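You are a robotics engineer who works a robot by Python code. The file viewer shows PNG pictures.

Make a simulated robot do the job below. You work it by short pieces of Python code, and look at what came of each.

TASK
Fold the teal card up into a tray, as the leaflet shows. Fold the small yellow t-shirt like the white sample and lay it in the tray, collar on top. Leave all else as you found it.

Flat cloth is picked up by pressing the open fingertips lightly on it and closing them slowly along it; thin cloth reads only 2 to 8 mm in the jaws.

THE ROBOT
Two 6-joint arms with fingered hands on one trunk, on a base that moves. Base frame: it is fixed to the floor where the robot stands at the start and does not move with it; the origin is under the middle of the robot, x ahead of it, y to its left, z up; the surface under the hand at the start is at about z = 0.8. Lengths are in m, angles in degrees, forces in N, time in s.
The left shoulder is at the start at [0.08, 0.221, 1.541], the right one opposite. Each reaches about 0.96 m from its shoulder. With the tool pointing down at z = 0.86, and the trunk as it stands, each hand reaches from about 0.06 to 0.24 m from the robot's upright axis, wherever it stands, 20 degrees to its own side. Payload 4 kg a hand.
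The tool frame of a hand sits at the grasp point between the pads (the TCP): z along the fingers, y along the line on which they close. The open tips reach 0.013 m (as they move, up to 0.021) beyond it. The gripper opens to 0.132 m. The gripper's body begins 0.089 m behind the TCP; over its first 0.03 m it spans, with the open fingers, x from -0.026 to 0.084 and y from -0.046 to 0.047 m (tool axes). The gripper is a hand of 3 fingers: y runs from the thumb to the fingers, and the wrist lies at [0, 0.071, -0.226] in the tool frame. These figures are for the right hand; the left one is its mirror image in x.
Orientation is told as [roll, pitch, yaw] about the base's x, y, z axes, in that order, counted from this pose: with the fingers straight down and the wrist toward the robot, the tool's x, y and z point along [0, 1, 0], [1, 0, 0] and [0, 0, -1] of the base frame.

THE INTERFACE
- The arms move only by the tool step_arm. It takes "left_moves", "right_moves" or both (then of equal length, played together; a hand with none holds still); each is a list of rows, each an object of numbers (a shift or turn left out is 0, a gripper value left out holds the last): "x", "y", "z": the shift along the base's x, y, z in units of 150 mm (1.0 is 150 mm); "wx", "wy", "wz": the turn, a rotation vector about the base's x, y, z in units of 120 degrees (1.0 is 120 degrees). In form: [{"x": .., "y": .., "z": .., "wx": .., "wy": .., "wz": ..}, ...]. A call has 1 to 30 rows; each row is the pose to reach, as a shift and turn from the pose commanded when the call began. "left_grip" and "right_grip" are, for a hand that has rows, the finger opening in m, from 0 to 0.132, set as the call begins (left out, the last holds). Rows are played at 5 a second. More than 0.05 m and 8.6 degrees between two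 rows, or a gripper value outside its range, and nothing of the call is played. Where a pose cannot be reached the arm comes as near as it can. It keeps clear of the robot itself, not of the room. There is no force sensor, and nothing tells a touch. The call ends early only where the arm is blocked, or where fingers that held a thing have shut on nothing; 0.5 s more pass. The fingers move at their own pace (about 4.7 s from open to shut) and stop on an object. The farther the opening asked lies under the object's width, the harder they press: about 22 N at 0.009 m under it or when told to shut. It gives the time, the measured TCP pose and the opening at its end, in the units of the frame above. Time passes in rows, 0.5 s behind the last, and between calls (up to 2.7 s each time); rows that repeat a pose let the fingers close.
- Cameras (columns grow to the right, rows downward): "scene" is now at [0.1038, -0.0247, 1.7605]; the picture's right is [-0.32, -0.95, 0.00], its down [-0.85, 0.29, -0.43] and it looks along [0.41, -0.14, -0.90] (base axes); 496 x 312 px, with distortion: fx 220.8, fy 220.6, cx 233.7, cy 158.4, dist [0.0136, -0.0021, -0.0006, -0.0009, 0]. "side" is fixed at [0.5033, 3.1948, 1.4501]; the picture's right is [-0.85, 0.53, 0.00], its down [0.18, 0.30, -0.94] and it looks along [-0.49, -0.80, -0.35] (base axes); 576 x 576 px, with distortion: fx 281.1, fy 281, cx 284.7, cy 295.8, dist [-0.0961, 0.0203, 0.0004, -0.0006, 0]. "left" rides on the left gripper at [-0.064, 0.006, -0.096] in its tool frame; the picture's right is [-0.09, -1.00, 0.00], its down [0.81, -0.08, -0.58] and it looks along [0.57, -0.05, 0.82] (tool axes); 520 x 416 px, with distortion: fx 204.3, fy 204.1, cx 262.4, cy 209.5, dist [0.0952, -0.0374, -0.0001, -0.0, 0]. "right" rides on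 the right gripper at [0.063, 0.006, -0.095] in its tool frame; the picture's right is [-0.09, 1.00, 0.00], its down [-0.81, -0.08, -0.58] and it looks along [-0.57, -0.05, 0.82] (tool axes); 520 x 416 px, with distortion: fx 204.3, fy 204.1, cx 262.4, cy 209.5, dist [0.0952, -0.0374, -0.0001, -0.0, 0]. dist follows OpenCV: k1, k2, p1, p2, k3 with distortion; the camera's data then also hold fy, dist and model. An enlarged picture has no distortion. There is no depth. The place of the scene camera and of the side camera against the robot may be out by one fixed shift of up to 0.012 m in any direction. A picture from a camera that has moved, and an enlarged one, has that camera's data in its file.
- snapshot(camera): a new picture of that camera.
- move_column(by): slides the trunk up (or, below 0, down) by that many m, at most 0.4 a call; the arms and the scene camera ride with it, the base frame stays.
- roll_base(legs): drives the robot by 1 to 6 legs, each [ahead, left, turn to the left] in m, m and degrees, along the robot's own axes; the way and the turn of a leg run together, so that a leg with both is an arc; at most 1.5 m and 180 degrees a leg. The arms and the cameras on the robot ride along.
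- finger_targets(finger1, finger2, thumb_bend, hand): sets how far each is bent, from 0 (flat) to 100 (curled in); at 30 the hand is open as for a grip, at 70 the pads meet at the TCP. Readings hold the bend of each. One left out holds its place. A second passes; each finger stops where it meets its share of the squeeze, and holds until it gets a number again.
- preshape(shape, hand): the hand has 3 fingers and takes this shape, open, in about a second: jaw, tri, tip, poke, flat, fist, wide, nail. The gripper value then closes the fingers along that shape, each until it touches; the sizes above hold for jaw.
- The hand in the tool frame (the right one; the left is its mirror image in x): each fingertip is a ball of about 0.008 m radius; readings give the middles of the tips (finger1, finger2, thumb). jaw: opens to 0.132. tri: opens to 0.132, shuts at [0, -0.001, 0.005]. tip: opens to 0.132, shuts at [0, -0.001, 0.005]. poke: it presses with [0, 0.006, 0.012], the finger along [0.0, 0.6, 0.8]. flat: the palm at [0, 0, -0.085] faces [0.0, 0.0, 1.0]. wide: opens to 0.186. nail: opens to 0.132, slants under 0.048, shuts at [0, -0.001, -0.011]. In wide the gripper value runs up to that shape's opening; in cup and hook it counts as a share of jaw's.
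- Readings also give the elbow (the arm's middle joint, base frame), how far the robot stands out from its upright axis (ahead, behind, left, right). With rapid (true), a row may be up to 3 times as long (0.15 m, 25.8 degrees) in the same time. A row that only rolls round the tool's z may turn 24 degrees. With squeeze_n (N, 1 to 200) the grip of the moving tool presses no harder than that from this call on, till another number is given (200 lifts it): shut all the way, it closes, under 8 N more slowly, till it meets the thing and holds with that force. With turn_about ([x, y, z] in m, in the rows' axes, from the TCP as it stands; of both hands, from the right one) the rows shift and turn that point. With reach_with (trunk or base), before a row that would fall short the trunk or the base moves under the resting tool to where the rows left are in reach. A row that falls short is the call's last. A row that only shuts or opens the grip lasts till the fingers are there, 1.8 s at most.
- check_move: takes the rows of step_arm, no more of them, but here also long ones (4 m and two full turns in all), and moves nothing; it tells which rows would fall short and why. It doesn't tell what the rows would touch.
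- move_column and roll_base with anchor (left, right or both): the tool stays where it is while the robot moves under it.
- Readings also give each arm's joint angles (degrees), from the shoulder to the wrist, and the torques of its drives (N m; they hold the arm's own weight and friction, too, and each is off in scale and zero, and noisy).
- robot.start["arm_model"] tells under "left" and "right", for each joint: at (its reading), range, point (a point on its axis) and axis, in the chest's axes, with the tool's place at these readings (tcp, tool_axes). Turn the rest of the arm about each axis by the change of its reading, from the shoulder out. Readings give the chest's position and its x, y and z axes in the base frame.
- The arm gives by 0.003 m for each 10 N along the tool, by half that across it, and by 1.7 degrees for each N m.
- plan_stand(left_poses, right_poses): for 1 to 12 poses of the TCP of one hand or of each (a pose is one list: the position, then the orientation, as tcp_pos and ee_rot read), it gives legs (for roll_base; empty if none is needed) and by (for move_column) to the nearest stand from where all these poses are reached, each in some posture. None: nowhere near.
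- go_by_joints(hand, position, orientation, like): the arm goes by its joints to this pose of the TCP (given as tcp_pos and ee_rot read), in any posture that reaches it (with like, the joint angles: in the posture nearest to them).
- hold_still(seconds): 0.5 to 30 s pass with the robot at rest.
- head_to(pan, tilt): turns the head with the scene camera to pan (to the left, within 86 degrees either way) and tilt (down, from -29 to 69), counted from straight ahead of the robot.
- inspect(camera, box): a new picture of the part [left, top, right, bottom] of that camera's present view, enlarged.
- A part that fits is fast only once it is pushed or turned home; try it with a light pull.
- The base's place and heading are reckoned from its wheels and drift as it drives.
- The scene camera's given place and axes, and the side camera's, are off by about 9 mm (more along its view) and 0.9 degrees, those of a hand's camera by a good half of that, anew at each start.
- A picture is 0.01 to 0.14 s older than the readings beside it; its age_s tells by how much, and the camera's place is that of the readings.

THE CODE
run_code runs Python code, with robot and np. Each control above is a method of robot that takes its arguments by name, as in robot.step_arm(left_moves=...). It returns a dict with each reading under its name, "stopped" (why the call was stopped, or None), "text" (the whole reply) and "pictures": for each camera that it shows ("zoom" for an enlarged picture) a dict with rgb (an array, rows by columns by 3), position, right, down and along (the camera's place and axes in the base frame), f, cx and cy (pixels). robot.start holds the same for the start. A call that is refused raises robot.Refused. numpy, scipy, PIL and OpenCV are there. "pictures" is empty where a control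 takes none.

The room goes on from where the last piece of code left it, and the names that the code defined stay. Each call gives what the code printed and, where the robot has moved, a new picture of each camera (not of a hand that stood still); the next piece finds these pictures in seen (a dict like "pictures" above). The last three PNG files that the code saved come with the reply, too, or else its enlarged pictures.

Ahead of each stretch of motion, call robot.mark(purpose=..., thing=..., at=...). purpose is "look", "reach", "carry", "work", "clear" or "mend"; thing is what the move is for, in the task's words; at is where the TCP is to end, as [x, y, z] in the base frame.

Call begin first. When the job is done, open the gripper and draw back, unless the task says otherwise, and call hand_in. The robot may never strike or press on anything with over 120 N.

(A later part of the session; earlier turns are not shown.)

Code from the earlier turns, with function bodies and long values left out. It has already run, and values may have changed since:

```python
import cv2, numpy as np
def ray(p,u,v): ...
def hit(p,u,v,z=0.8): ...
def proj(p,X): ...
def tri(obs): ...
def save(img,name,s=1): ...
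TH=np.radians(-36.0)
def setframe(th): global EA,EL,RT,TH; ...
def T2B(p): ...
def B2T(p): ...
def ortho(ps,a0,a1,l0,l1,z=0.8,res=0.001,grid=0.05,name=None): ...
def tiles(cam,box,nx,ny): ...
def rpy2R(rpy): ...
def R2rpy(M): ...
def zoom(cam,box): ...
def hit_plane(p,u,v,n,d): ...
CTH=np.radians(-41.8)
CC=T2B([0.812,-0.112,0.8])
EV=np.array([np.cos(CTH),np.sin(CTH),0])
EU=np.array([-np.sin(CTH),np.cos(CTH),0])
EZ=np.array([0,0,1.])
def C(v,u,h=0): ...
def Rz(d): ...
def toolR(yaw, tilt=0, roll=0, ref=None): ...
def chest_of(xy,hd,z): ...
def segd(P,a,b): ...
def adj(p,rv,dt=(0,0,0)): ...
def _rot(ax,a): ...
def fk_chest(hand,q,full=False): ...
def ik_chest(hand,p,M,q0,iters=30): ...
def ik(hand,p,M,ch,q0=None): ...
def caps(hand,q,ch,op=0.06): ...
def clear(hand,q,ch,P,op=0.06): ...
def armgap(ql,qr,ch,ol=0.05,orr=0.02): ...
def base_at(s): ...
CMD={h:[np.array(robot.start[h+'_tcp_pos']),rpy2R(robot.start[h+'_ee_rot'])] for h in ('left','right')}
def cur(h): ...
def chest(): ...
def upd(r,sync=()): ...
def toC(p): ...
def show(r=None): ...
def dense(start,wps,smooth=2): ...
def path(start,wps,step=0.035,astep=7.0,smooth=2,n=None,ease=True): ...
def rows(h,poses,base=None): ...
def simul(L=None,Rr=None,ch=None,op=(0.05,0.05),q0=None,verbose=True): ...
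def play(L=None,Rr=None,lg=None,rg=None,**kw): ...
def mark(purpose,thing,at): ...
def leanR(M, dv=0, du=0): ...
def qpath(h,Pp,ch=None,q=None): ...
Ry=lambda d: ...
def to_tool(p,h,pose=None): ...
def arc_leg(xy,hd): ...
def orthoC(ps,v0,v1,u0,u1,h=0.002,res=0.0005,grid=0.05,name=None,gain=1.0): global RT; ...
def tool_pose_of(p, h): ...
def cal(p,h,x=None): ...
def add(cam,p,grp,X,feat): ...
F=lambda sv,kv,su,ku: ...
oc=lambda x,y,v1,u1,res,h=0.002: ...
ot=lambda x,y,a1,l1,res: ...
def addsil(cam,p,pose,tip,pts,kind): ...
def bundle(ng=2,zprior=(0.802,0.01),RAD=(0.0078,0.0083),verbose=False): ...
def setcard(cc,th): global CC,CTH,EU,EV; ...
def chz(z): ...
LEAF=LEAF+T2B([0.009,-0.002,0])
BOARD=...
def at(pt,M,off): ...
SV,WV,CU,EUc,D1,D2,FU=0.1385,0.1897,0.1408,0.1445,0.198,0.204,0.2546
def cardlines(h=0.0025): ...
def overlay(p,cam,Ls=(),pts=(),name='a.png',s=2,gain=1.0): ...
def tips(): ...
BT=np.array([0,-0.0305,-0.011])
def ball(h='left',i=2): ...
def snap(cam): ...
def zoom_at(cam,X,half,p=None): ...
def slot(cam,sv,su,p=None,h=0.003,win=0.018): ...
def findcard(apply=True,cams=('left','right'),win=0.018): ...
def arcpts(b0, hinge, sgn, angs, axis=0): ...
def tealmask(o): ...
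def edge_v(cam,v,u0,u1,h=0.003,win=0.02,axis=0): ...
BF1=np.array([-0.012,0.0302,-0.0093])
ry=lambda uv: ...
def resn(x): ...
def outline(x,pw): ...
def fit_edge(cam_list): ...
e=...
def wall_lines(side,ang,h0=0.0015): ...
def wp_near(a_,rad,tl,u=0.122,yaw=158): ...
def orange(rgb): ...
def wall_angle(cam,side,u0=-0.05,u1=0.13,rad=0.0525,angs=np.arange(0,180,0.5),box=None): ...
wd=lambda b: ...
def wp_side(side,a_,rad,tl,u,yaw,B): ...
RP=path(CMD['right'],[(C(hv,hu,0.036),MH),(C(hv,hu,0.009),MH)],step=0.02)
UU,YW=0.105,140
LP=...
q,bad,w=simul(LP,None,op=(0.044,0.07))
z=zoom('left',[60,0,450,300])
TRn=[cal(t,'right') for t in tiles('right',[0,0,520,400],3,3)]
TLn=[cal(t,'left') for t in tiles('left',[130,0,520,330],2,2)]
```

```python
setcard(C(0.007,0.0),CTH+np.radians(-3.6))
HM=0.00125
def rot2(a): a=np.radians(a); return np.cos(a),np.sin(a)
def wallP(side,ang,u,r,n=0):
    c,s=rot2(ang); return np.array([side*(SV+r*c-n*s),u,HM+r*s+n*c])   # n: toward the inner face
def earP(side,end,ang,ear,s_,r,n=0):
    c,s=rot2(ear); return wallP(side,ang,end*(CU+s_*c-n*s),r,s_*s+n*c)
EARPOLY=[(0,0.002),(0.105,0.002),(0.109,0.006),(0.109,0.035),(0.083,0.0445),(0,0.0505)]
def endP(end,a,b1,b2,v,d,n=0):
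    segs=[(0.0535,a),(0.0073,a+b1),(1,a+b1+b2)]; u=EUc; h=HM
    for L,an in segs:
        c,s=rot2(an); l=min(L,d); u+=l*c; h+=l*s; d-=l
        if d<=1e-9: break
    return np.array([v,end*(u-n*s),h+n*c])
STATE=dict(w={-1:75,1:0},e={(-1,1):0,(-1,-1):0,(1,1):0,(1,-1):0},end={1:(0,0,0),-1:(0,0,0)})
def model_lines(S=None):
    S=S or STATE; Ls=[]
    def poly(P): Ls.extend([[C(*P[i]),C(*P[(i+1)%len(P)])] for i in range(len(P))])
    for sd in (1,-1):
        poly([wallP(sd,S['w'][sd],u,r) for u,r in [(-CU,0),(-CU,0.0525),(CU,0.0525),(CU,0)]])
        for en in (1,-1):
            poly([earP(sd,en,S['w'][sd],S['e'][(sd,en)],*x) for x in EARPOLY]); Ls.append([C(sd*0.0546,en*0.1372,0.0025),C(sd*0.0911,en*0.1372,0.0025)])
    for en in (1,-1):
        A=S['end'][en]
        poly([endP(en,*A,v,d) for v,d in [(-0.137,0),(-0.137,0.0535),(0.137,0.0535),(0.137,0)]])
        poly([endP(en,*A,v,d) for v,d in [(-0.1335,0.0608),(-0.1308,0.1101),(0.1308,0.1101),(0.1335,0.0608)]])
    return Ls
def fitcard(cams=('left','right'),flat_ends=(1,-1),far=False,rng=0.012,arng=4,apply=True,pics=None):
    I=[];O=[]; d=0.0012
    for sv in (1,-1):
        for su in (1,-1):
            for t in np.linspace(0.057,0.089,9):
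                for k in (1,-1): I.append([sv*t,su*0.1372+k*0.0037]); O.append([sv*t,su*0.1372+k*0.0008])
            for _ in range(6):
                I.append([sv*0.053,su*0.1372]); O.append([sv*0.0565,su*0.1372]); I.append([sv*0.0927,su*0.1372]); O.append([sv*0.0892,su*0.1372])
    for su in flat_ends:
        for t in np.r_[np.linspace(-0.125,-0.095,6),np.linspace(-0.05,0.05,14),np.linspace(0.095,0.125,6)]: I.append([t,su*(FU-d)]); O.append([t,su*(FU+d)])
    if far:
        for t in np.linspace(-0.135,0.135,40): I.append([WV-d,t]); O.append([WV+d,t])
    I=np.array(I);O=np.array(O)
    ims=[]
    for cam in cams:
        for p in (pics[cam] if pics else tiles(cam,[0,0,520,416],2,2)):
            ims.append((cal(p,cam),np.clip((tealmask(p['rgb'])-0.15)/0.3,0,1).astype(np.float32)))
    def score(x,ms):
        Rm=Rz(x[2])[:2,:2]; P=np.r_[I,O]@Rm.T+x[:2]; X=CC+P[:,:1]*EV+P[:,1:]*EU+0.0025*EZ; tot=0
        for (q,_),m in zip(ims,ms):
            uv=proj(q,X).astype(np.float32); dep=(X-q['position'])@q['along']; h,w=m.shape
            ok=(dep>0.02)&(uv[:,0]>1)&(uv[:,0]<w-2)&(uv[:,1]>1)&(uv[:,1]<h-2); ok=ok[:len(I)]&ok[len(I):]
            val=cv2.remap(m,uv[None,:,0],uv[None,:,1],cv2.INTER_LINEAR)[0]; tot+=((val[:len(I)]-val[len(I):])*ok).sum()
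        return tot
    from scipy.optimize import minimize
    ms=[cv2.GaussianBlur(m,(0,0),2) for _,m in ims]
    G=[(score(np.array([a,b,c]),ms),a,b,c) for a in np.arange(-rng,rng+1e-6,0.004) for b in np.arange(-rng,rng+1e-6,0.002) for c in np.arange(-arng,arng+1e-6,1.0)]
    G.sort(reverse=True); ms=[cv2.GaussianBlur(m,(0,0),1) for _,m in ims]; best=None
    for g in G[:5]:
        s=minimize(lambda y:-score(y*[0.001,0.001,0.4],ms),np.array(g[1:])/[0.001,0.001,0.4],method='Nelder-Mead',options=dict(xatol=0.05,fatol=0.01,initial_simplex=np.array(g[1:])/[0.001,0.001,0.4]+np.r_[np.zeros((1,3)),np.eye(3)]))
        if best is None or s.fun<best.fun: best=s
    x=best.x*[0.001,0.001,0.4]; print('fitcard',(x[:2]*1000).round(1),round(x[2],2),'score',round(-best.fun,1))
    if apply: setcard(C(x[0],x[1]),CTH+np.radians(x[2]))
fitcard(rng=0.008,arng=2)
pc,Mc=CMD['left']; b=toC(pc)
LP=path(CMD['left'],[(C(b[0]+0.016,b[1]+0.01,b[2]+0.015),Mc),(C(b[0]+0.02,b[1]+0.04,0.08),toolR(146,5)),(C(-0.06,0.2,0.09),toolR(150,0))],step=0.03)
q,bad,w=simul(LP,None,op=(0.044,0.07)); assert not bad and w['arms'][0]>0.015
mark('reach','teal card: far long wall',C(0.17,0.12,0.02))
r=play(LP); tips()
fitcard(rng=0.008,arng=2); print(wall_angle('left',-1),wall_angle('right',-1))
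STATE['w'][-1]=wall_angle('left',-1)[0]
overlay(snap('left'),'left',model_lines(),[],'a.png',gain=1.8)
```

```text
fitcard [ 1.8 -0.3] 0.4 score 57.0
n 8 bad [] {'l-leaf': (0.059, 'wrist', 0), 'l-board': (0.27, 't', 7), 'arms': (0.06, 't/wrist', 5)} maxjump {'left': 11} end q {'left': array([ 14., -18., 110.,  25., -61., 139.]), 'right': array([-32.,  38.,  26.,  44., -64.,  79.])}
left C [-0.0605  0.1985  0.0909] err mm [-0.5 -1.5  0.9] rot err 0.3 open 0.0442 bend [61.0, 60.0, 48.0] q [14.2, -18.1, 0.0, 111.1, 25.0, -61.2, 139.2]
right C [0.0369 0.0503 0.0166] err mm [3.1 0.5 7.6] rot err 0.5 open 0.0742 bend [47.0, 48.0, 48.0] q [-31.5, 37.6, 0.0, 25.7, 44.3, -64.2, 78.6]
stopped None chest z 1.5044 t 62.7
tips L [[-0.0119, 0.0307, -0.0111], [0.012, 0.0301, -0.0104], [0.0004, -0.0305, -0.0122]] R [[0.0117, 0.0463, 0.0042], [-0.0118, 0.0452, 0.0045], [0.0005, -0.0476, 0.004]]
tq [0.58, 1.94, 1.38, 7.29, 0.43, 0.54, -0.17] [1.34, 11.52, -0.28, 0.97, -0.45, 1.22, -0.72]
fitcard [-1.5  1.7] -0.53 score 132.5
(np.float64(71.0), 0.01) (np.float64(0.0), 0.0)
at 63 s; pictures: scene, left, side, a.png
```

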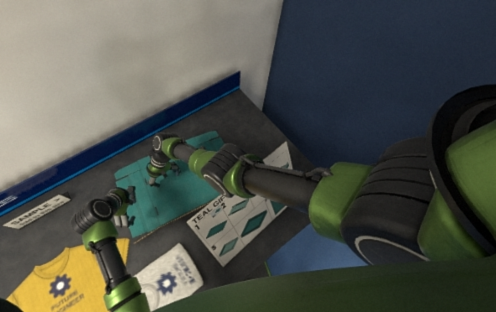

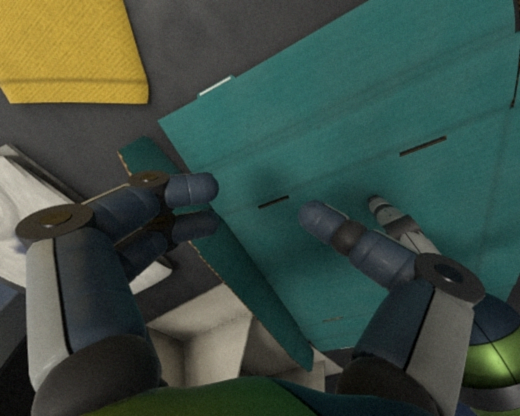

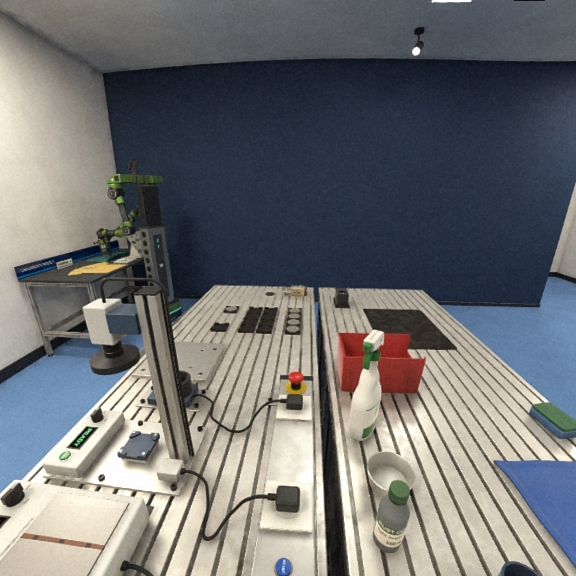

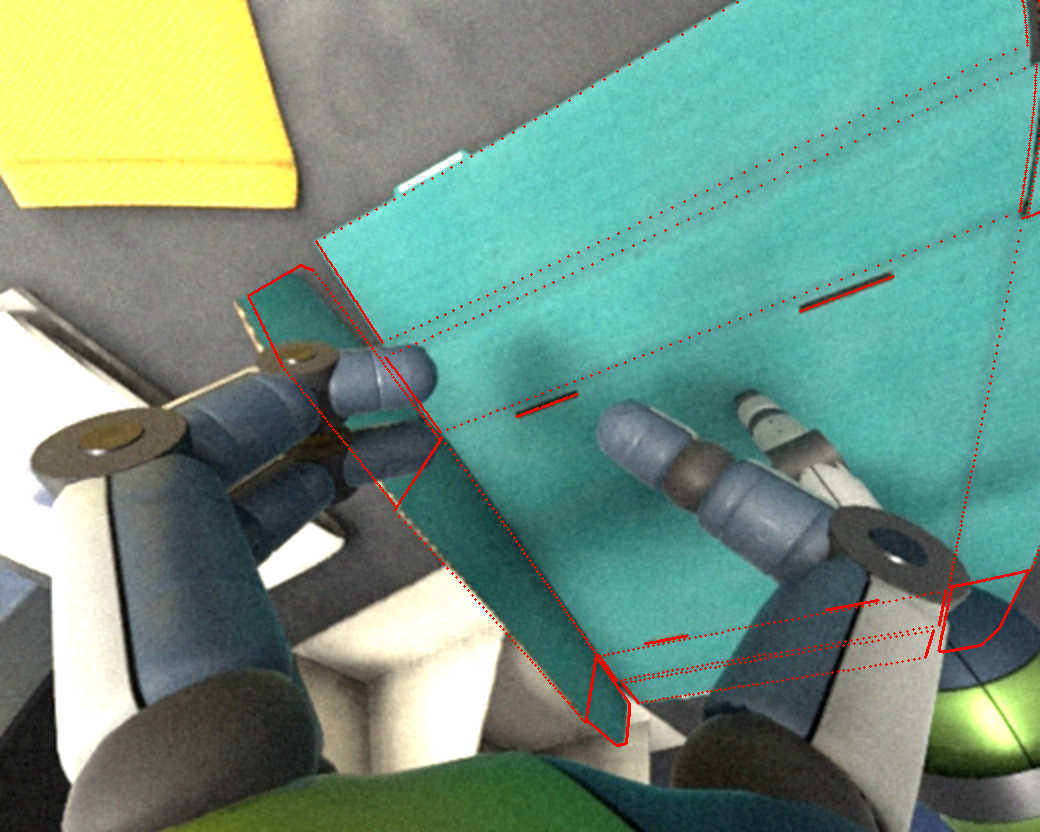

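```python
STATE['w'][-1]=73
print('card T',B2T(CC),np.degrees(CTH-TH))
Md=toolR(148,-8)
LP=path(CMD['left'],[at(C(-0.122,0.135,0.078),Md,BT),at(C(-0.128,0.125,0.034),Md,BT)],step=0.025)
n1=len(LP)
LP+=path(LP[-1],[at(C(-0.1375-0.066,0.122,0.034),toolR(150,-8),BT)],step=0.016)
LP+=path(LP[-1],[at(C(-0.196,0.125,0.05),toolR(150,-8),BT),at(C(-0.19,0.135,0.085),toolR(152,-6),BT)],step=0.025,ease=False)
for p,M in LP[:n1+1]: print(toC(p+M@BF1).round(3),toC(p+M@BT).round(3))
RP=path(CMD['right'],[(C(0.032,0.048,0.04),CMD['right'][1])],n=3)
q,bad,w=simul(LP,RP,op=(0.044,0.07)); assert not bad and w['l-leaf'][0]>0.02 and w['r-leaf'][0]>0.02
mark('carry','teal card',LP[-4][0])
r=play(LP,RP); tips()
piv=C(-0.131,-0.2546); setcard(piv+Rz(9.5)@(CC-piv),CTH+np.radians(9.5))
fitcard(rng=0.016,arng=5); print('card T',B2T(CC),np.degrees(CTH-TH))
overlay(snap('left'),'left',model_lines(),[],'a.png',gain=1.8)
```

```text
card T [ 0.7667 -0.1373  0.8   ] -9.098573381892992
[-0.094  0.216  0.097] [-0.047  0.175  0.098]
[-0.111  0.207  0.094] [-0.064  0.166  0.093]
[-0.13   0.197  0.091] [-0.084  0.155  0.088]
[-0.15   0.186  0.085] [-0.104  0.144  0.08 ]
[-0.165  0.176  0.073] [-0.12   0.134  0.067]
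[-0.171  0.171  0.056] [-0.126  0.128  0.049]
[-0.173  0.167  0.041] [-0.128  0.125  0.034]
[-0.183  0.167  0.041] [-0.138  0.125  0.034]
n 16 bad [] {'l-leaf': (0.083, 'wrist', 12), 'l-board': (0.283, 'cam', 0), 'r-leaf': (0.036, 'elb', 2), 'r-board': (0.162, 'cam', 0), 'arms': (0.068, 't/t', 1)} maxjump {'left': 4, 'right': 7} end q {'left': array([ -7., -38., 121.,   9., -50., 164.]), 'right': array([-31.,  32.,  40.,  42., -71.,  85.])}
left C [-0.2173  0.148   0.0773] err mm [ 0.5 -1.8  0.1] rot err 0.2 open 0.0432 bend [61.0, 60.0, 48.0] q [-7.4, -38.9, 0.0, 121.9, 9.0, -50.0, 164.2]
right C [0.0324 0.0468 0.0395] err mm [ 0.4 -1.2 -0.5] rot err 0.2 open 0.0742 bend [47.0, 47.0, 48.0] q [-31.3, 30.4, 0.0, 42.9, 42.1, -71.6, 85.6]
stopped None chest z 1.5043 t 66.5
tips L [[-0.0119, 0.0307, -0.0111], [0.012, 0.0301, -0.0104], [0.0002, -0.0318, -0.011]] R [[0.0117, 0.0463, 0.0042], [-0.0118, 0.0452, 0.0045], [-0.0001, -0.0468, 0.0036]]
tq [1.63, -4.25, 1.7, 7.38, 0.37, 0.37, -0.06] [0.98, 18.85, -0.34, 6.22, 0.51, -0.04, -0.2]
fitcard [4.  0.3] -0.54 score 105.5
card T [ 0.7303 -0.1121  0.8   ] -0.13971922506074352
at 66 s; pictures: scene, right, left, side, a.png
```

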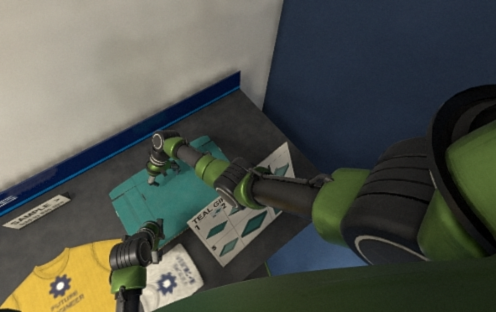

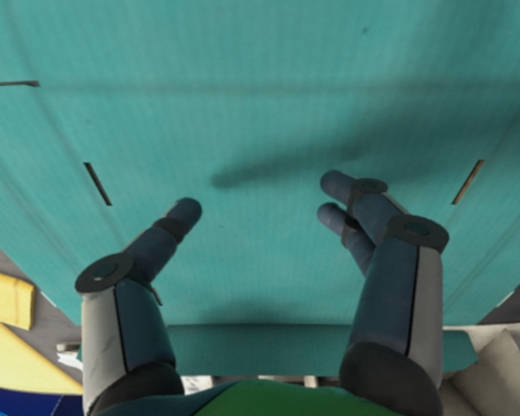

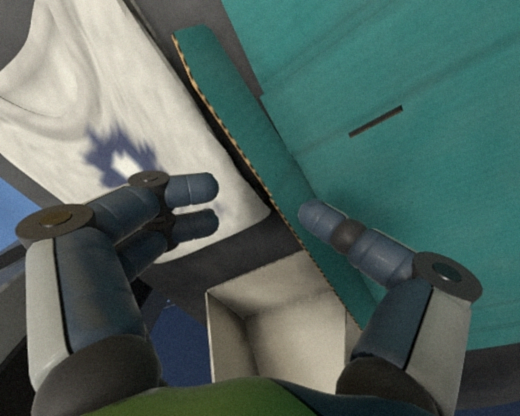

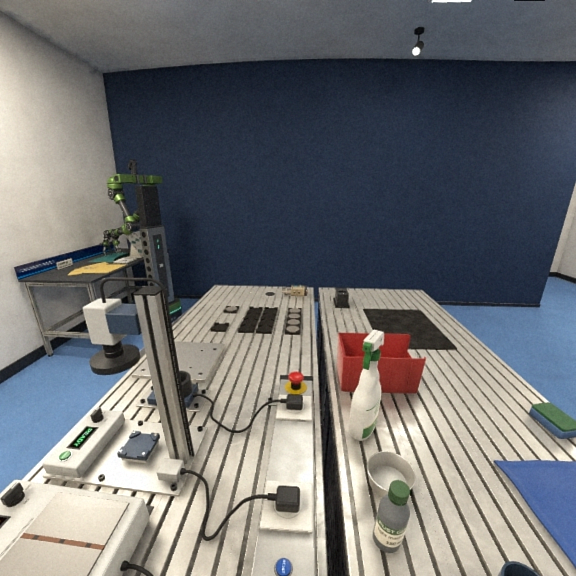

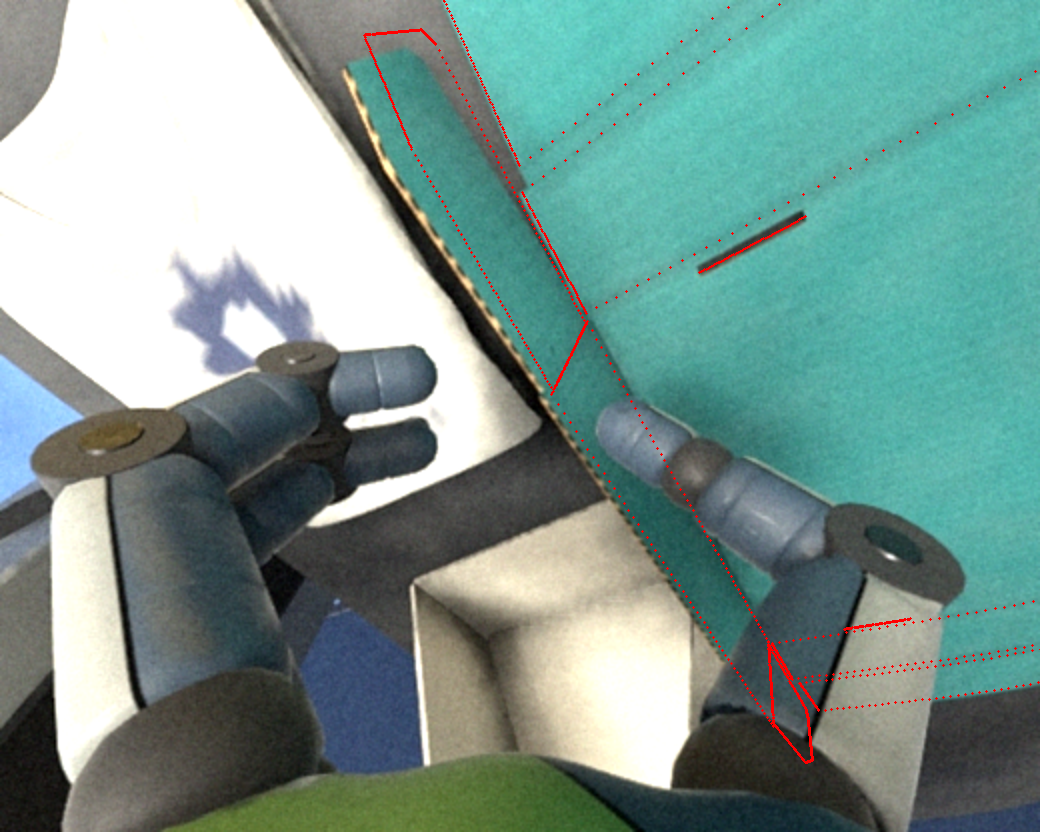

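```python
STATE['w'][-1]=70; STATE['e'][(-1,1)]=-4
def far_poses(u,yaw): return [at(C(0.204,u,0.008),toolR(yaw,-27),BT),wp_side(1,35,0.055,-18,u,yaw,BT),wp_side(1,100,0.04,-25,u,yaw-5,BT),wp_side(1,140,0.042,-20,u,yaw-5,BT)]
for zc in (1.504,1.49,1.475):
    ch=chz(zc); print('z',zc)
    for u,yaw in [(0.11,152),(0.08,148),(0.05,144)]:
        s=''; qs=[]
        for p,M in far_poses(u,yaw):
            q,ok=ik('left',p,M,ch,[-15,40,0,40,10,-45,160]); s+=' | %s %s %s'%(ok,q[[3,6]].round(),clear('left',q,ch,BOARD,0.044)[0]); qs.append(q)
        print('  ',u,yaw,s)
        out=[]
        for v in (0.0,0.025,0.05,0.075):
            for uu in (-0.06,-0.04,-0.02,0.0):
                for yw in (-45,-60,-75,-90):
                    q,ok=ik('right',C(v,uu,0.008),toolR(yw),ch)
                    if ok and q[3]>18: out.append((min(clear('right',q,ch,LEAF)[0],min(armgap(x,q,ch,0.044,0.13)[0] for x in qs)),v,uu,yw,int(q[3]),clear('right',q,ch,LEAF)[0]))
        print('       ',sorted(out)[::-1][:5])
```

```text
z 1.504
   0.11 152  | True [ 34. 165.] 0.057 | True [ 63. 164.] 0.098 | True [ 71. 162.] 0.137 | True [ 78. 162.] 0.168
        [(0.056, 0.075, -0.04, -75, 20, 0.061), (0.054, 0.075, -0.06, -75, 23, 0.054), (0.042, 0.05, -0.04, -60, 28, 0.042), (0.037, 0.05, -0.06, -60, 30, 0.037), (0.034, 0.05, -0.02, -60, 25, 0.05)]
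   0.08 148  | True [ 28. 163.] 0.058 | True [ 61. 163.] 0.095 | True [ 69. 162.] 0.133 | True [ 76. 161.] 0.164
        [(0.046, 0.075, -0.06, -75, 23, 0.054), (0.037, 0.05, -0.06, -60, 30, 0.037), (0.027, 0.075, -0.04, -75, 20, 0.061), (0.024, 0.05, -0.04, -60, 28, 0.042), (0.022, 0.075, -0.04, -90, 36, 0.022)]
   0.05 144  | False [ 12. 161.] 0.059 | True [ 58. 162.] 0.091 | True [ 66. 161.] 0.129 | True [ 73. 161.] 0.16
        [(0.017, 0.075, -0.06, -75, 23, 0.054), (0.017, 0.075, -0.06, -90, 37, 0.018), (0.015, 0.05, -0.06, -60, 30, 0.037), (0.011, 0.025, -0.06, -45, 36, 0.022), (0.01, 0.05, -0.04, -75, 39, 0.013)]
z 1.49
   0.11 152  | True [ 40. 165.] 0.057 | True [ 66. 164.] 0.098 | True [ 74. 163.] 0.137 | True [ 81. 162.] 0.168
        [(0.048, 0.05, -0.06, -45, 26, 0.048), (0.039, 0.05, -0.04, -45, 23, 0.055), (0.037, 0.075, -0.02, -75, 30, 0.039), (0.034, 0.075, -0.04, -75, 32, 0.034), (0.03, 0.075, -0.06, -75, 33, 0.03)]
   0.08 148  | True [ 36. 164.] 0.058 | True [ 64. 163.] 0.095 | True [ 72. 162.] 0.133 | True [ 79. 162.] 0.164
        [(0.03, 0.075, -0.06, -75, 33, 0.03), (0.029, 0.05, -0.06, -45, 26, 0.048), (0.027, 0.075, -0.04, -75, 32, 0.034), (0.022, 0.05, -0.04, -60, 36, 0.022), (0.018, 0.05, -0.06, -60, 37, 0.018)]
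   0.05 144  | True [ 29. 162.] 0.058 | True [ 61. 162.] 0.091 | True [ 69. 161.] 0.129 | True [ 76. 161.] 0.16
        [(0.017, 0.075, -0.06, -75, 33, 0.03), (0.015, 0.05, -0.06, -60, 37, 0.018), (0.005, 0.025, -0.06, -45, 42, 0.005), (0.003, 0.075, -0.06, -90, 43, 0.003), (0.003, 0.05, -0.06, -45, 26, 0.048)]
z 1.475
   0.11 152  | True [ 46. 165.] 0.057 | True [ 70. 164.] 0.098 | True [ 77. 163.] 0.137 | True [ 84. 162.] 0.168
        [(0.048, 0.075, -0.04, -60, 27, 0.048), (0.042, 0.075, -0.06, -60, 29, 0.042), (0.035, 0.075, -0.02, -60, 24, 0.056), (0.03, 0.05, -0.04, -45, 34, 0.03), (0.025, 0.05, -0.06, -45, 35, 0.025)]
   0.08 148  | True [ 42. 164.] 0.058 | True [ 68. 163.] 0.095 | True [ 75. 162.] 0.133 | True [ 82. 162.] 0.164
        [(0.042, 0.075, -0.06, -60, 29, 0.042), (0.025, 0.075, -0.04, -60, 27, 0.048), (0.025, 0.05, -0.06, -45, 35, 0.025), (0.015, 0.075, -0.04, -75, 39, 0.015), (0.012, 0.075, -0.06, -75, 40, 0.012)]
   0.05 144  | True [ 37. 163.] 0.058 | True [ 65. 162.] 0.091 | True [ 72. 161.] 0.129 | True [ 79. 161.] 0.16
        [(0.015, 0.075, -0.06, -60, 29, 0.042), (0.012, 0.075, -0.06, -75, 40, 0.012), (0.003, 0.05, -0.06, -45, 35, 0.025), (0.002, 0.05, -0.06, -60, 44, 0.002), (-0.002, 0.075, -0.04, -75, 39, 0.015)]
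at 66 s; pictures: none, as the robot has not moved
```

```python
for zc in (1.504,1.515):
    ch=chz(zc)
    for u,yaw in [(0.115,153),(0.10,151)]:
        qs=[];s=''
        for p,M in far_poses(u,yaw):
            q,ok=ik('left',p,M,ch,[-15,40,0,40,10,-45,160]); s+=' | %s %s'%(ok,q[[3,6]].round()); qs.append(q)
        print(zc,u,s); out=[]
        for v in np.arange(-0.02,0.06,0.01):
            for uu in (-0.06,-0.045,-0.03,-0.015):
                for yw in (-35,-45,-55,-65,-75):
                    M=toolR(yw); f1=toC(C(v,uu)+M@np.array([0.012,0.07,0]))
                    if f1[0]+0.013>0.088: continue
                    q,ok=ik('right',C(v,uu,0.008),M,ch)
                    if ok and q[3]>18: out.append((min(clear('right',q,ch,LEAF)[0],min(armgap(x,q,ch,0.044,0.12)[0] for x in qs)),round(float(v),3),uu,yw,int(q[3]),clear('right',q,ch,LEAF)[0]))
        print('    ',sorted(out)[::-1][:5])
```

```text
1.504 0.115  | True [ 35. 165.] | True [ 63. 164.] | True [ 71. 163.] | True [ 78. 162.]
     [(0.025, 0.01, -0.015, -35, 34, 0.025), (0.02, 0.01, -0.03, -35, 36, 0.02), (0.017, 0.01, -0.045, -35, 37, 0.017), (0.014, 0.01, -0.06, -35, 39, 0.014), (0.011, 0.01, -0.015, -45, 39, 0.011)]
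1.504 0.1  | True [ 32. 165.] | True [ 62. 164.] | True [ 70. 163.] | True [ 77. 162.]
     [(0.023, 0.01, -0.015, -35, 34, 0.025), (0.02, 0.01, -0.03, -35, 36, 0.02), (0.017, 0.01, -0.045, -35, 37, 0.017), (0.014, 0.01, -0.06, -35, 39, 0.014), (0.011, 0.01, -0.015, -45, 39, 0.011)]
1.515 0.115  | True [ 28. 165.] | True [ 61. 164.] | True [ 69. 163.] | True [ 76. 162.]
     [(0.037, 0.01, -0.03, -35, 29, 0.037), (0.033, 0.01, -0.015, -35, 26, 0.043), (0.032, 0.01, -0.045, -35, 31, 0.032), (0.028, 0.01, -0.06, -35, 33, 0.028), (0.025, 0.01, -0.015, -45, 34, 0.025)]
1.515 0.1  | True [ 24. 164.] | True [ 60. 164.] | True [ 68. 162.] | True [ 75. 162.]
     [(0.033, 0.01, -0.03, -35, 29, 0.037), (0.032, 0.01, -0.045, -35, 31, 0.032), (0.028, 0.01, -0.06, -35, 33, 0.028), (0.025, 0.0, -0.015, -35, 34, 0.025), (0.024, 0.01, -0.015, -45, 34, 0.025)]
at 66 s; pictures: none, as the robot has not moved
```

```python
MH=toolR(-35); hv,hu=0.009,-0.015
RP=path(CMD['right'],[(C(0.045,0.0,0.04),toolR(-60)),(C(hv+0.004,hu,0.034),MH),(C(hv,hu,0.03),MH)],step=0.02,astep=5)
UU,YW=0.115,153; MF=toolR(YW,-27)
LP=path(CMD['left'],[(C(-0.08,0.21,0.10),toolR(152,-8)),(C(0.12,0.2,0.08),toolR(YW,-20)),at(C(0.204,UU,0.045),MF,BT),at(C(0.204,UU,0.018),MF,BT)],step=0.04)
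RP=RP+[RP[-1]]*(len(LP)-3-len(RP))+[(C(hv,hu,h),MH) for h in (0.02,0.012,0.007)]
q,bad,w=simul(LP,RP,op=(0.044,0.13)); assert not bad and w['r-leaf'][0]>0.018 and w['arms'][0]>0.02
mark('reach','teal card: far long wall',LP[-1][0])
r=play(LP,RP,rg=0.132); tips()
fitcard(far=True,rng=0.008,arng=2); e,c=edge_v('left',WV,0.08,0.10); print('edge',e,'ball',ball())
overlay(snap('left'),'left',model_lines(),[],'a.png',gain=1.8)
```

```text
n 16 bad [] {'l-leaf': (0.105, 'wrist', 0), 'l-board': (0.058, 'wrist', 11), 'r-leaf': (0.017, 'elb', 12), 'r-board': (0.168, 'cam', 0), 'arms': (0.09, 'wrist/cam', 7)} maxjump {'left': 13, 'right': 4} end q {'left': array([  4.,  31.,  39.,   3., -58., 165.]), 'right': array([-31.,  32.,  34.,  29., -94.,  44.])}
Traceback (most recent call last):
  File "code69", line 7, in <module>
    q,bad,w=simul(LP,RP,op=(0.044,0.13)); assert not bad and w['r-leaf'][0]>0.018 and w['arms'][0]>0.02
                                                 ^^^^^^^^^^^^^^^^^^^^^^^^^^^^^^^^^^^^^^^^^^^^^^^^^^^^^^
AssertionError
at 66 s; pictures: none, as the robot has not moved
```

```python
RP=path(CMD['right'],[(C(0.05,0.0,0.036),toolR(-58)),(C(0.028,hu,0.028),MH),(C(0.022,hu,0.026),MH)],step=0.02,astep=5)
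RP=RP+[RP[-1]]*(len(LP)-3-len(RP))+[(C(v,hu,h),MH) for v,h in ((0.012,0.019),(hv,0.012),(hv,0.007))]
q,bad,w=simul(LP,RP,op=(0.044,0.13)); assert not bad and w['r-leaf'][0]>0.018 and w['arms'][0]>0.02
mark('reach','teal card: far long wall',LP[-1][0])
r=play(LP,RP,rg=0.132); tips()
fitcard(far=True,rng=0.008,arng=2); e,c=edge_v('left',WV,0.08,0.10); print('edge',e,'ball',ball())
overlay(snap('left'),'left',model_lines(),[],'a.png',gain=1.8)
```

```text
n 16 bad [] {'l-leaf': (0.105, 'wrist', 0), 'l-board': (0.058, 'wrist', 11), 'r-leaf': (0.022, 'elb', 14), 'r-board': (0.168, 'cam', 0), 'arms': (0.085, 'wrist/cam', 9)} maxjump {'left': 13, 'right': 4} end q {'left': array([  4.,  31.,  39.,   3., -58., 165.]), 'right': array([-31.,  32.,  34.,  29., -94.,  44.])}
left C [0.1754 0.1277 0.022 ] err mm [ 0.1 -1.9 -0. ] rot err 0.2 open 0.0432 bend [61.0, 60.0, 48.0] q [3.6, 30.1, 0.0, 41.7, 3.2, -58.9, 165.5]
right C [ 0.0116 -0.0161  0.0133] err mm [ 2.6 -1.1  6.3] rot err 0.4 open 0.1312 bend [29.0, 29.0, 31.0] q [-31.5, 30.0, 0.0, 39.0, 29.1, -96.4, 45.0]
stopped None chest z 1.5045 t 70.3
tips L [[-0.0119, 0.0307, -0.0111], [0.012, 0.0301, -0.0104], [0.0002, -0.0318, -0.011]] R [[0.0116, 0.0747, 0.0054], [-0.012, 0.0751, 0.0051], [0.0, -0.0768, 0.0035]]
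tq [0.29, 18.15, 1.16, 6.96, 0.3, 0.24, -0.12] [-0.58, 9.4, -0.21, 1.91, 0.06, 0.7, -0.38]
fitcard [0.9 0.4] 0.14 score 87.8
edge 0.1901 ball [0.2044 0.1114 0.0174]
at 70 s; pictures: scene, right, left, side, a.png
```

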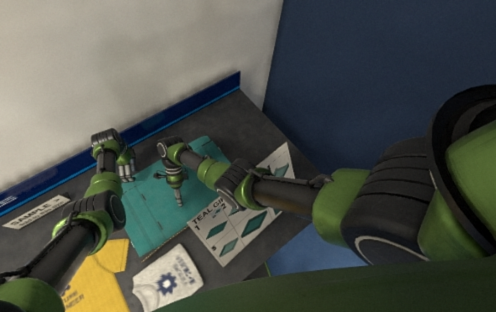

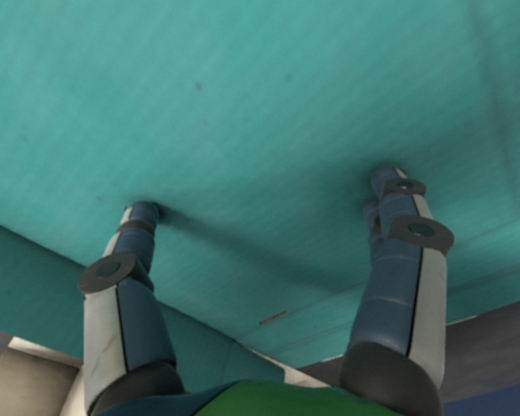

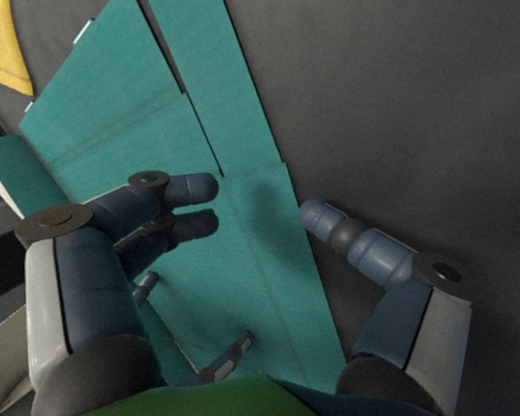

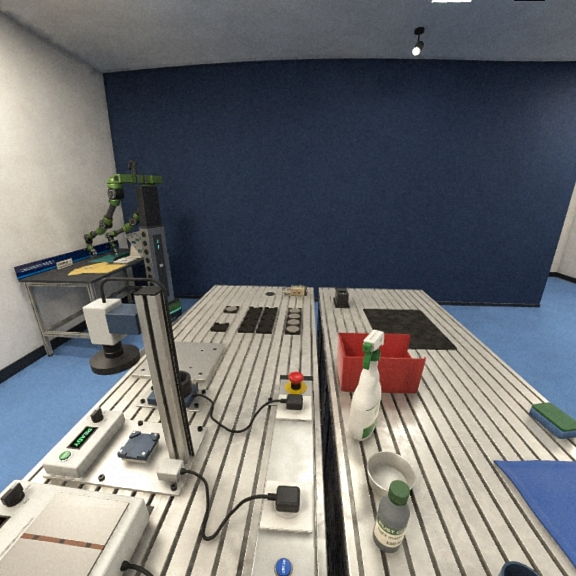

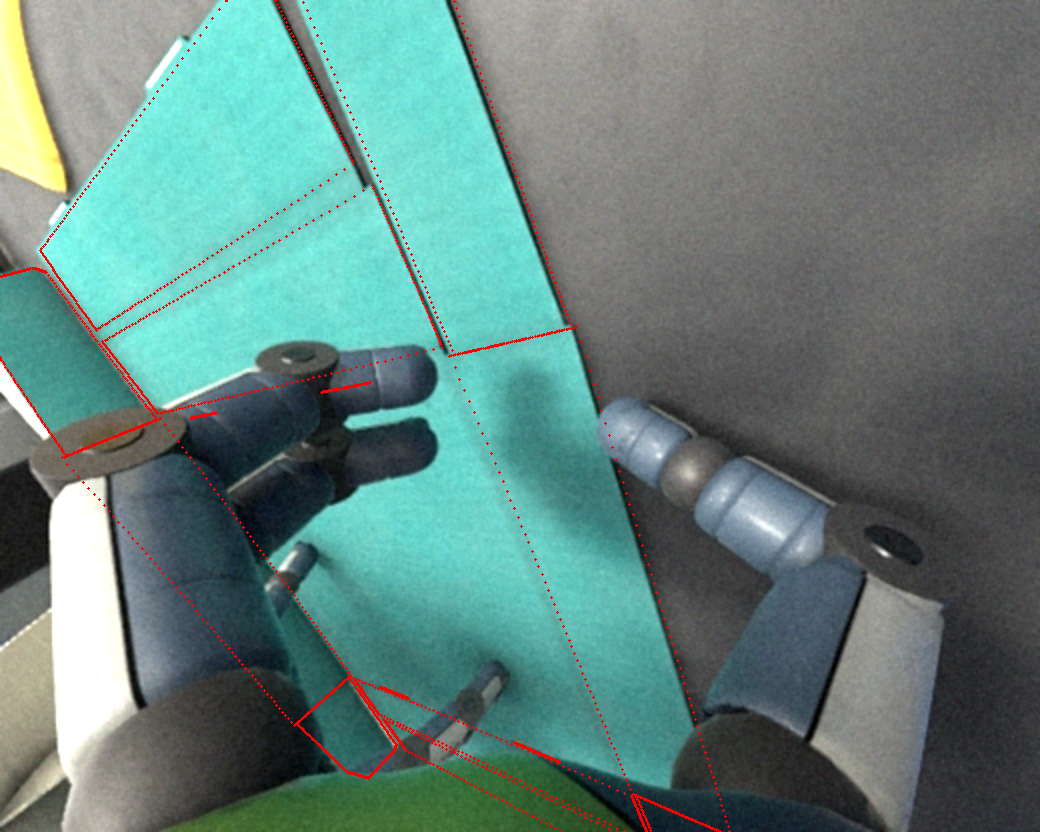

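```python
LP=[at(C(0.2035,UU,0.011),MF,BT),at(C(0.2025,UU,0.006),MF,BT)]+[at(C(0.2025-d,UU+0.12*d,0.0052),MF,BT) for d in (0.004,0.008,0.012,0.016,0.0185)]
RP=[(C(hv-0.001,hu,0.005),MH)]
q,bad,w=simul(LP,RP,op=(0.044,0.13)); assert not bad
mark('work','teal card: far long wall',LP[-1][0])
r=play(LP,RP); tips()
fitcard(far=True,rng=0.008,arng=2); e,c=edge_v('left',WV,0.07,0.09); print('edge',e,'ball',ball())
z=zoom('left',[240,130,400,260]); overlay(z,'left',model_lines(),[],'a.png',gain=1.8)
```

```text
n 7 bad [] {'l-leaf': (0.161, 'elb', 6), 'l-board': (0.057, 'wrist', 0), 'r-leaf': (0.026, 'elb', 0), 'r-board': (0.231, 'wrist', 0), 'arms': (0.093, 'f/cam', 6)} maxjump {'left': 5, 'right': 6} end q {'left': array([  4.,  27.,  43.,   3., -58., 165.]), 'right': array([-31.,  32.,  33.,  29., -94.,  43.])}
left C [0.1624 0.1294 0.0139] err mm [ 7.  -2.5  4.7] rot err 1.2 open 0.0461 bend [61.0, 60.0, 48.0] q [3.7, 26.7, 0.0, 46.0, 3.4, -58.8, 165.8]
right C [ 0.0113 -0.0166  0.0134] err mm [ 3.3 -1.6  8.4] rot err 0.4 open 0.1315 bend [30.0, 30.0, 30.0] q [-31.6, 30.3, 0.0, 38.4, 28.9, -96.2, 45.1]
stopped None chest z 1.5045 t 72.4
tips L [[-0.0119, 0.0307, -0.0111], [0.012, 0.0301, -0.0104], [-0.0002, -0.0331, -0.012]] R [[0.0116, 0.0734, 0.0049], [-0.0121, 0.0738, 0.0051], [0.0, -0.0768, 0.0035]]
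tq [-1.05, 5.67, 0.81, 1.05, 1.42, -2.23, 0.31] [-1.3, 7.81, -0.33, 1.23, 0.15, 1.81, -0.72]
fitcard [-0.5  0. ] -0.16 score 80.3
edge 0.1901 ball [0.194  0.1144 0.0102]
at 72 s; pictures: scene, left, side, a.png
```

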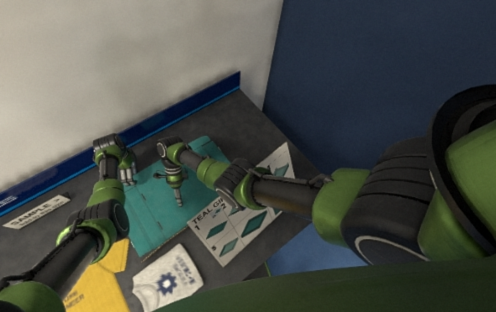

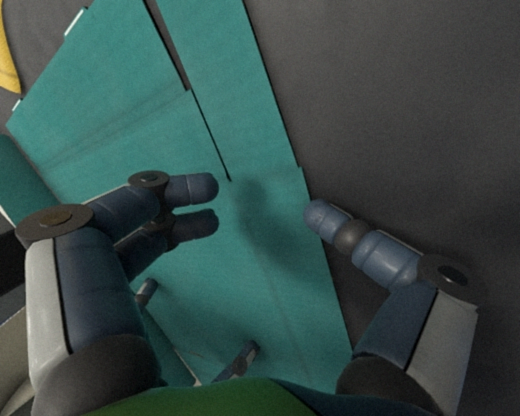

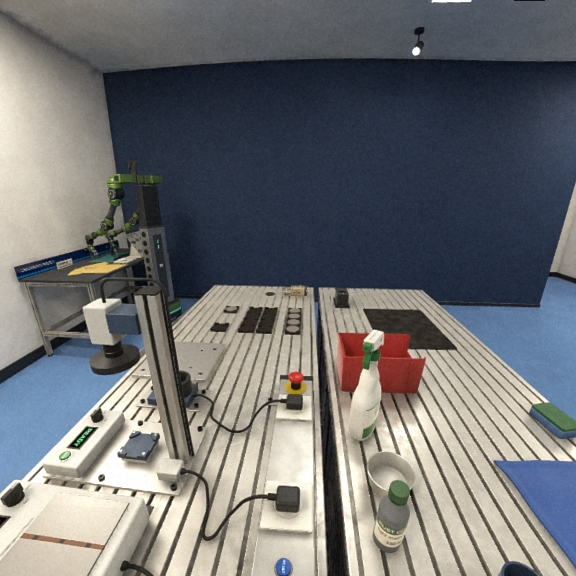

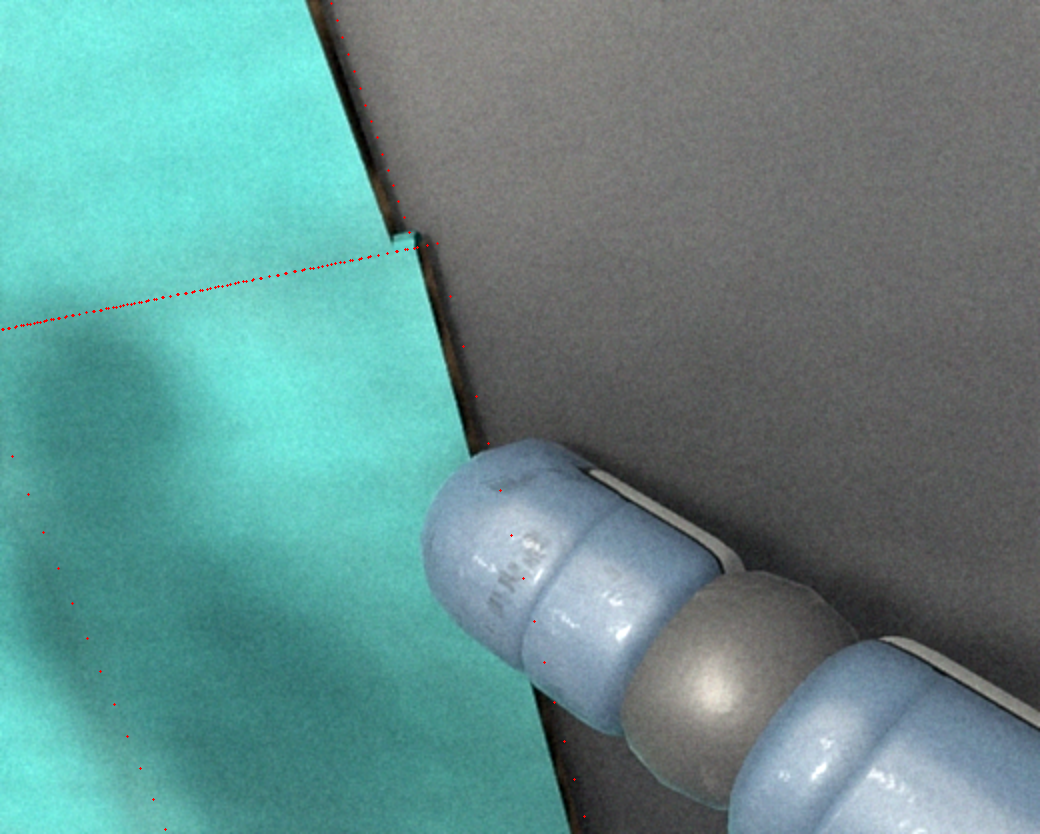

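```python
def nail_arc(side,axis,hinge,edge,lat,B,yaw,tl0,cor,angs,pres,offs):
    # side: +1/-1 along axis; offs: (radial,normal) of the ball from the nail's contact
    out=[]
    for a_,pre in zip(angs,pres):
        t=np.radians(a_); g=np.radians(a_*cor); t2=np.radians(a_*0.6); L=edge-hinge
        d=hinge+L*np.cos(t)+offs[0]*np.cos(g)-offs[1]*np.sin(g)-pre*np.cos(t2); h=HM+L*np.sin(t)+offs[0]*np.sin(g)+offs[1]*np.cos(g)-pre*np.sin(t2)
        P=C(side*d,lat,h) if axis==0 else C(lat,side*d,h)
        out.append(at(P,toolR(yaw,tl0-np.sign(tl0)*cor*a_),B))
    return out
b0=toC(CMD['left'][0]+CMD['left'][1]@BT); print(b0)
LP=nail_arc(1,0,SV,WV,b0[1],BT,YW,-27,0.35,[3,9,17,26,35,44,52,52],[0.0115,0.0115,0.011,0.010,0.008,0.006,0.004,-0.006],(0.0052,0.0085))
for p,M in LP: print(toC(p+M@BT).round(4))
q,bad,w=simul(LP,None,op=(0.044,0.13)); assert not bad
r=play(LP); tips()
fitcard(rng=0.008,arng=2); print(wall_angle('left',1),'ball',ball())
STATE['w'][1]=wall_angle('left',1)[0]
overlay(snap('left'),'left',model_lines(),[],'a.png',gain=1.8)
```

```text
[0.1842 0.1177 0.0052]
[0.1832 0.1177 0.0122]
[0.1823 0.1177 0.017 ]
[0.1809 0.1177 0.0233]
[0.1787 0.1177 0.0302]
[0.1763 0.1177 0.0372]
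[0.1727 0.1177 0.0437]
[0.1689 0.1177 0.0492]
[0.1774 0.1177 0.0544]
n 8 bad [] {'l-leaf': (0.131, 'elb', 6), 'l-board': (0.079, 'wrist', 0), 'arms': (0.076, 'wrist/cam', 6)} maxjump {'left': 6} end q {'left': array([  6.,  10.,  77.,   9., -56., 162.]), 'right': array([-32.,  30.,  38.,  29., -96.,  45.])}
left C [0.1482 0.1304 0.049 ] err mm [-0.8 -1.7  0.8] rot err 0.1 open 0.0413 bend [61.0, 60.0, 48.0] q [5.5, 9.3, 0.0, 77.4, 9.2, -56.8, 162.0]
right C [ 0.0106 -0.0158  0.0134] err mm [ 2.1 -0.8  8.4] rot err 0.5 open 0.1309 bend [30.0, 30.0, 30.0] q [-31.6, 30.4, 0.0, 38.2, 29.0, -96.3, 44.6]
stopped None chest z 1.5045 t 74.7
tips L [[-0.0119, 0.0307, -0.0111], [0.012, 0.0301, -0.0104], [-0.0001, -0.0257, -0.0139]] R [[0.0116, 0.0734, 0.0049], [-0.0121, 0.0738, 0.0051], [-0.0002, -0.0748, 0.0042]]
tq [1.28, 12.3, 0.85, 7.54, 0.43, 0.29, -0.15] [0.83, 8.83, -0.34, 0.74, -0.37, 1.6, -0.35]
fitcard [-2.3  1.1] 0.68 score 68.9
(np.float64(0.0), 0.0) ball [0.1765 0.1148 0.0588]
at 75 s; pictures: scene, left, side, a.png
```

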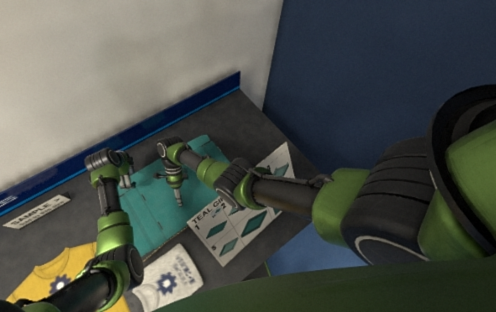

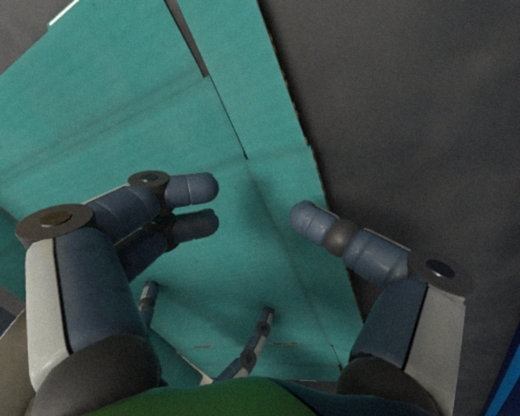

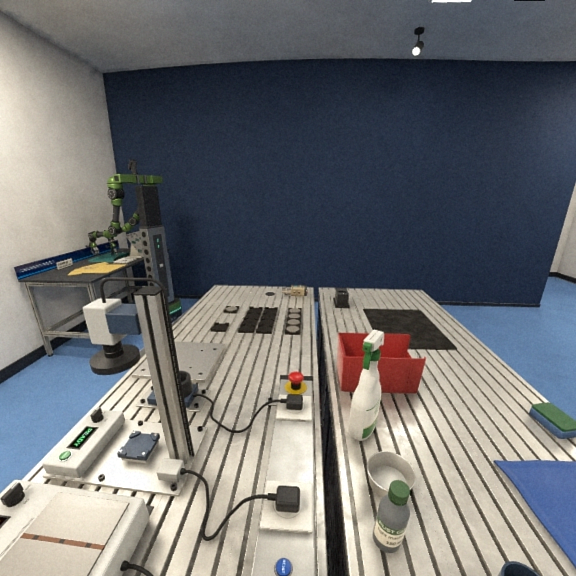

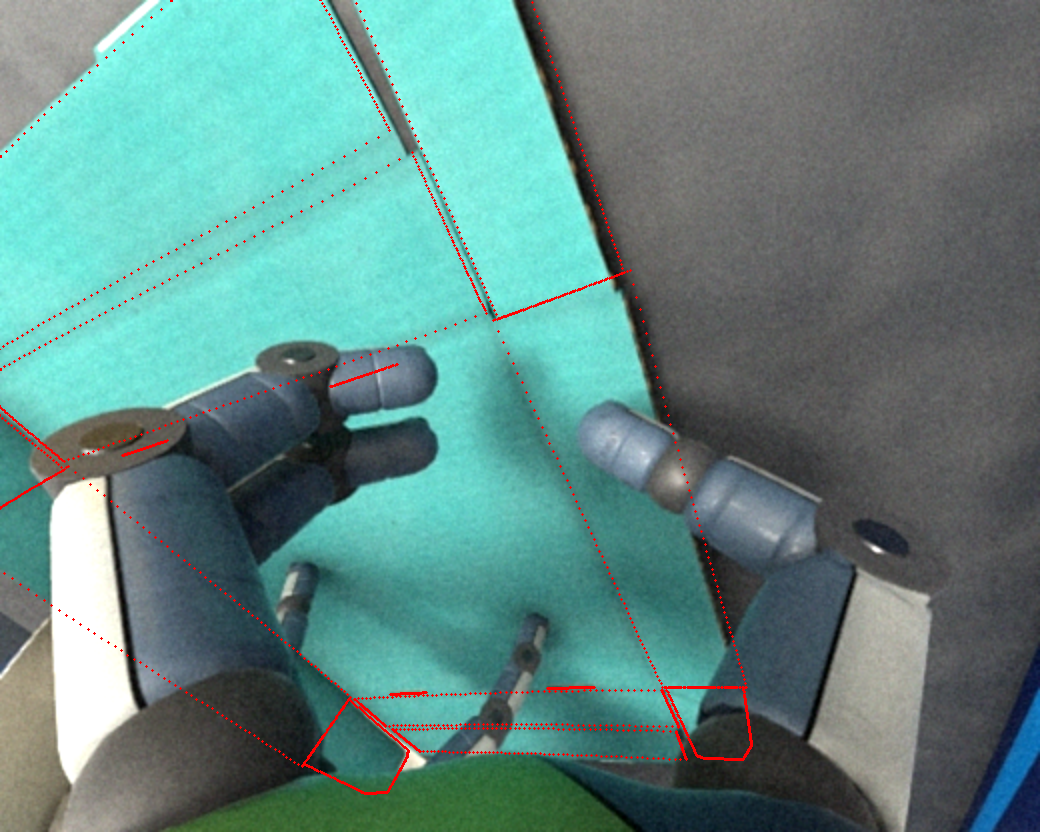

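```python
pl_=snap('left'); z=zoom('left',[230,100,350,200]); zr_=zoom('left',[330,300,400,400])
overlay(z,'left',sum([[[C(*wallP(1,a,-CU,0.0515,0.00125)),C(*wallP(1,a,CU+0.0015,0.0515,0.00125))]] for a in (0,10,20,30)],[])+cardlines(0.0025),[C(*wallP(1,a,CU+0.0015,0.0515,0.00125)) for a in (0,10,20,30)],'a.png',gain=1.8)
overlay(zr_,'left',sum([[[C(*wallP(1,a,-CU,0.0515,0.00125)),C(*wallP(1,a,CU+0.0015,0.0515,0.00125))]] for a in (0,10,20,30)],[]),[C(*wallP(1,a,-CU-0.0015,0.0515,0.00125)) for a in (0,10,20,30)],'b.png',gain=1.8)
z=zoom('scene',[110,125,230,205]); save(z['rgb'],'c.png',2)
```

```text
at 75 s; pictures: a.png, b.png, c.png
```

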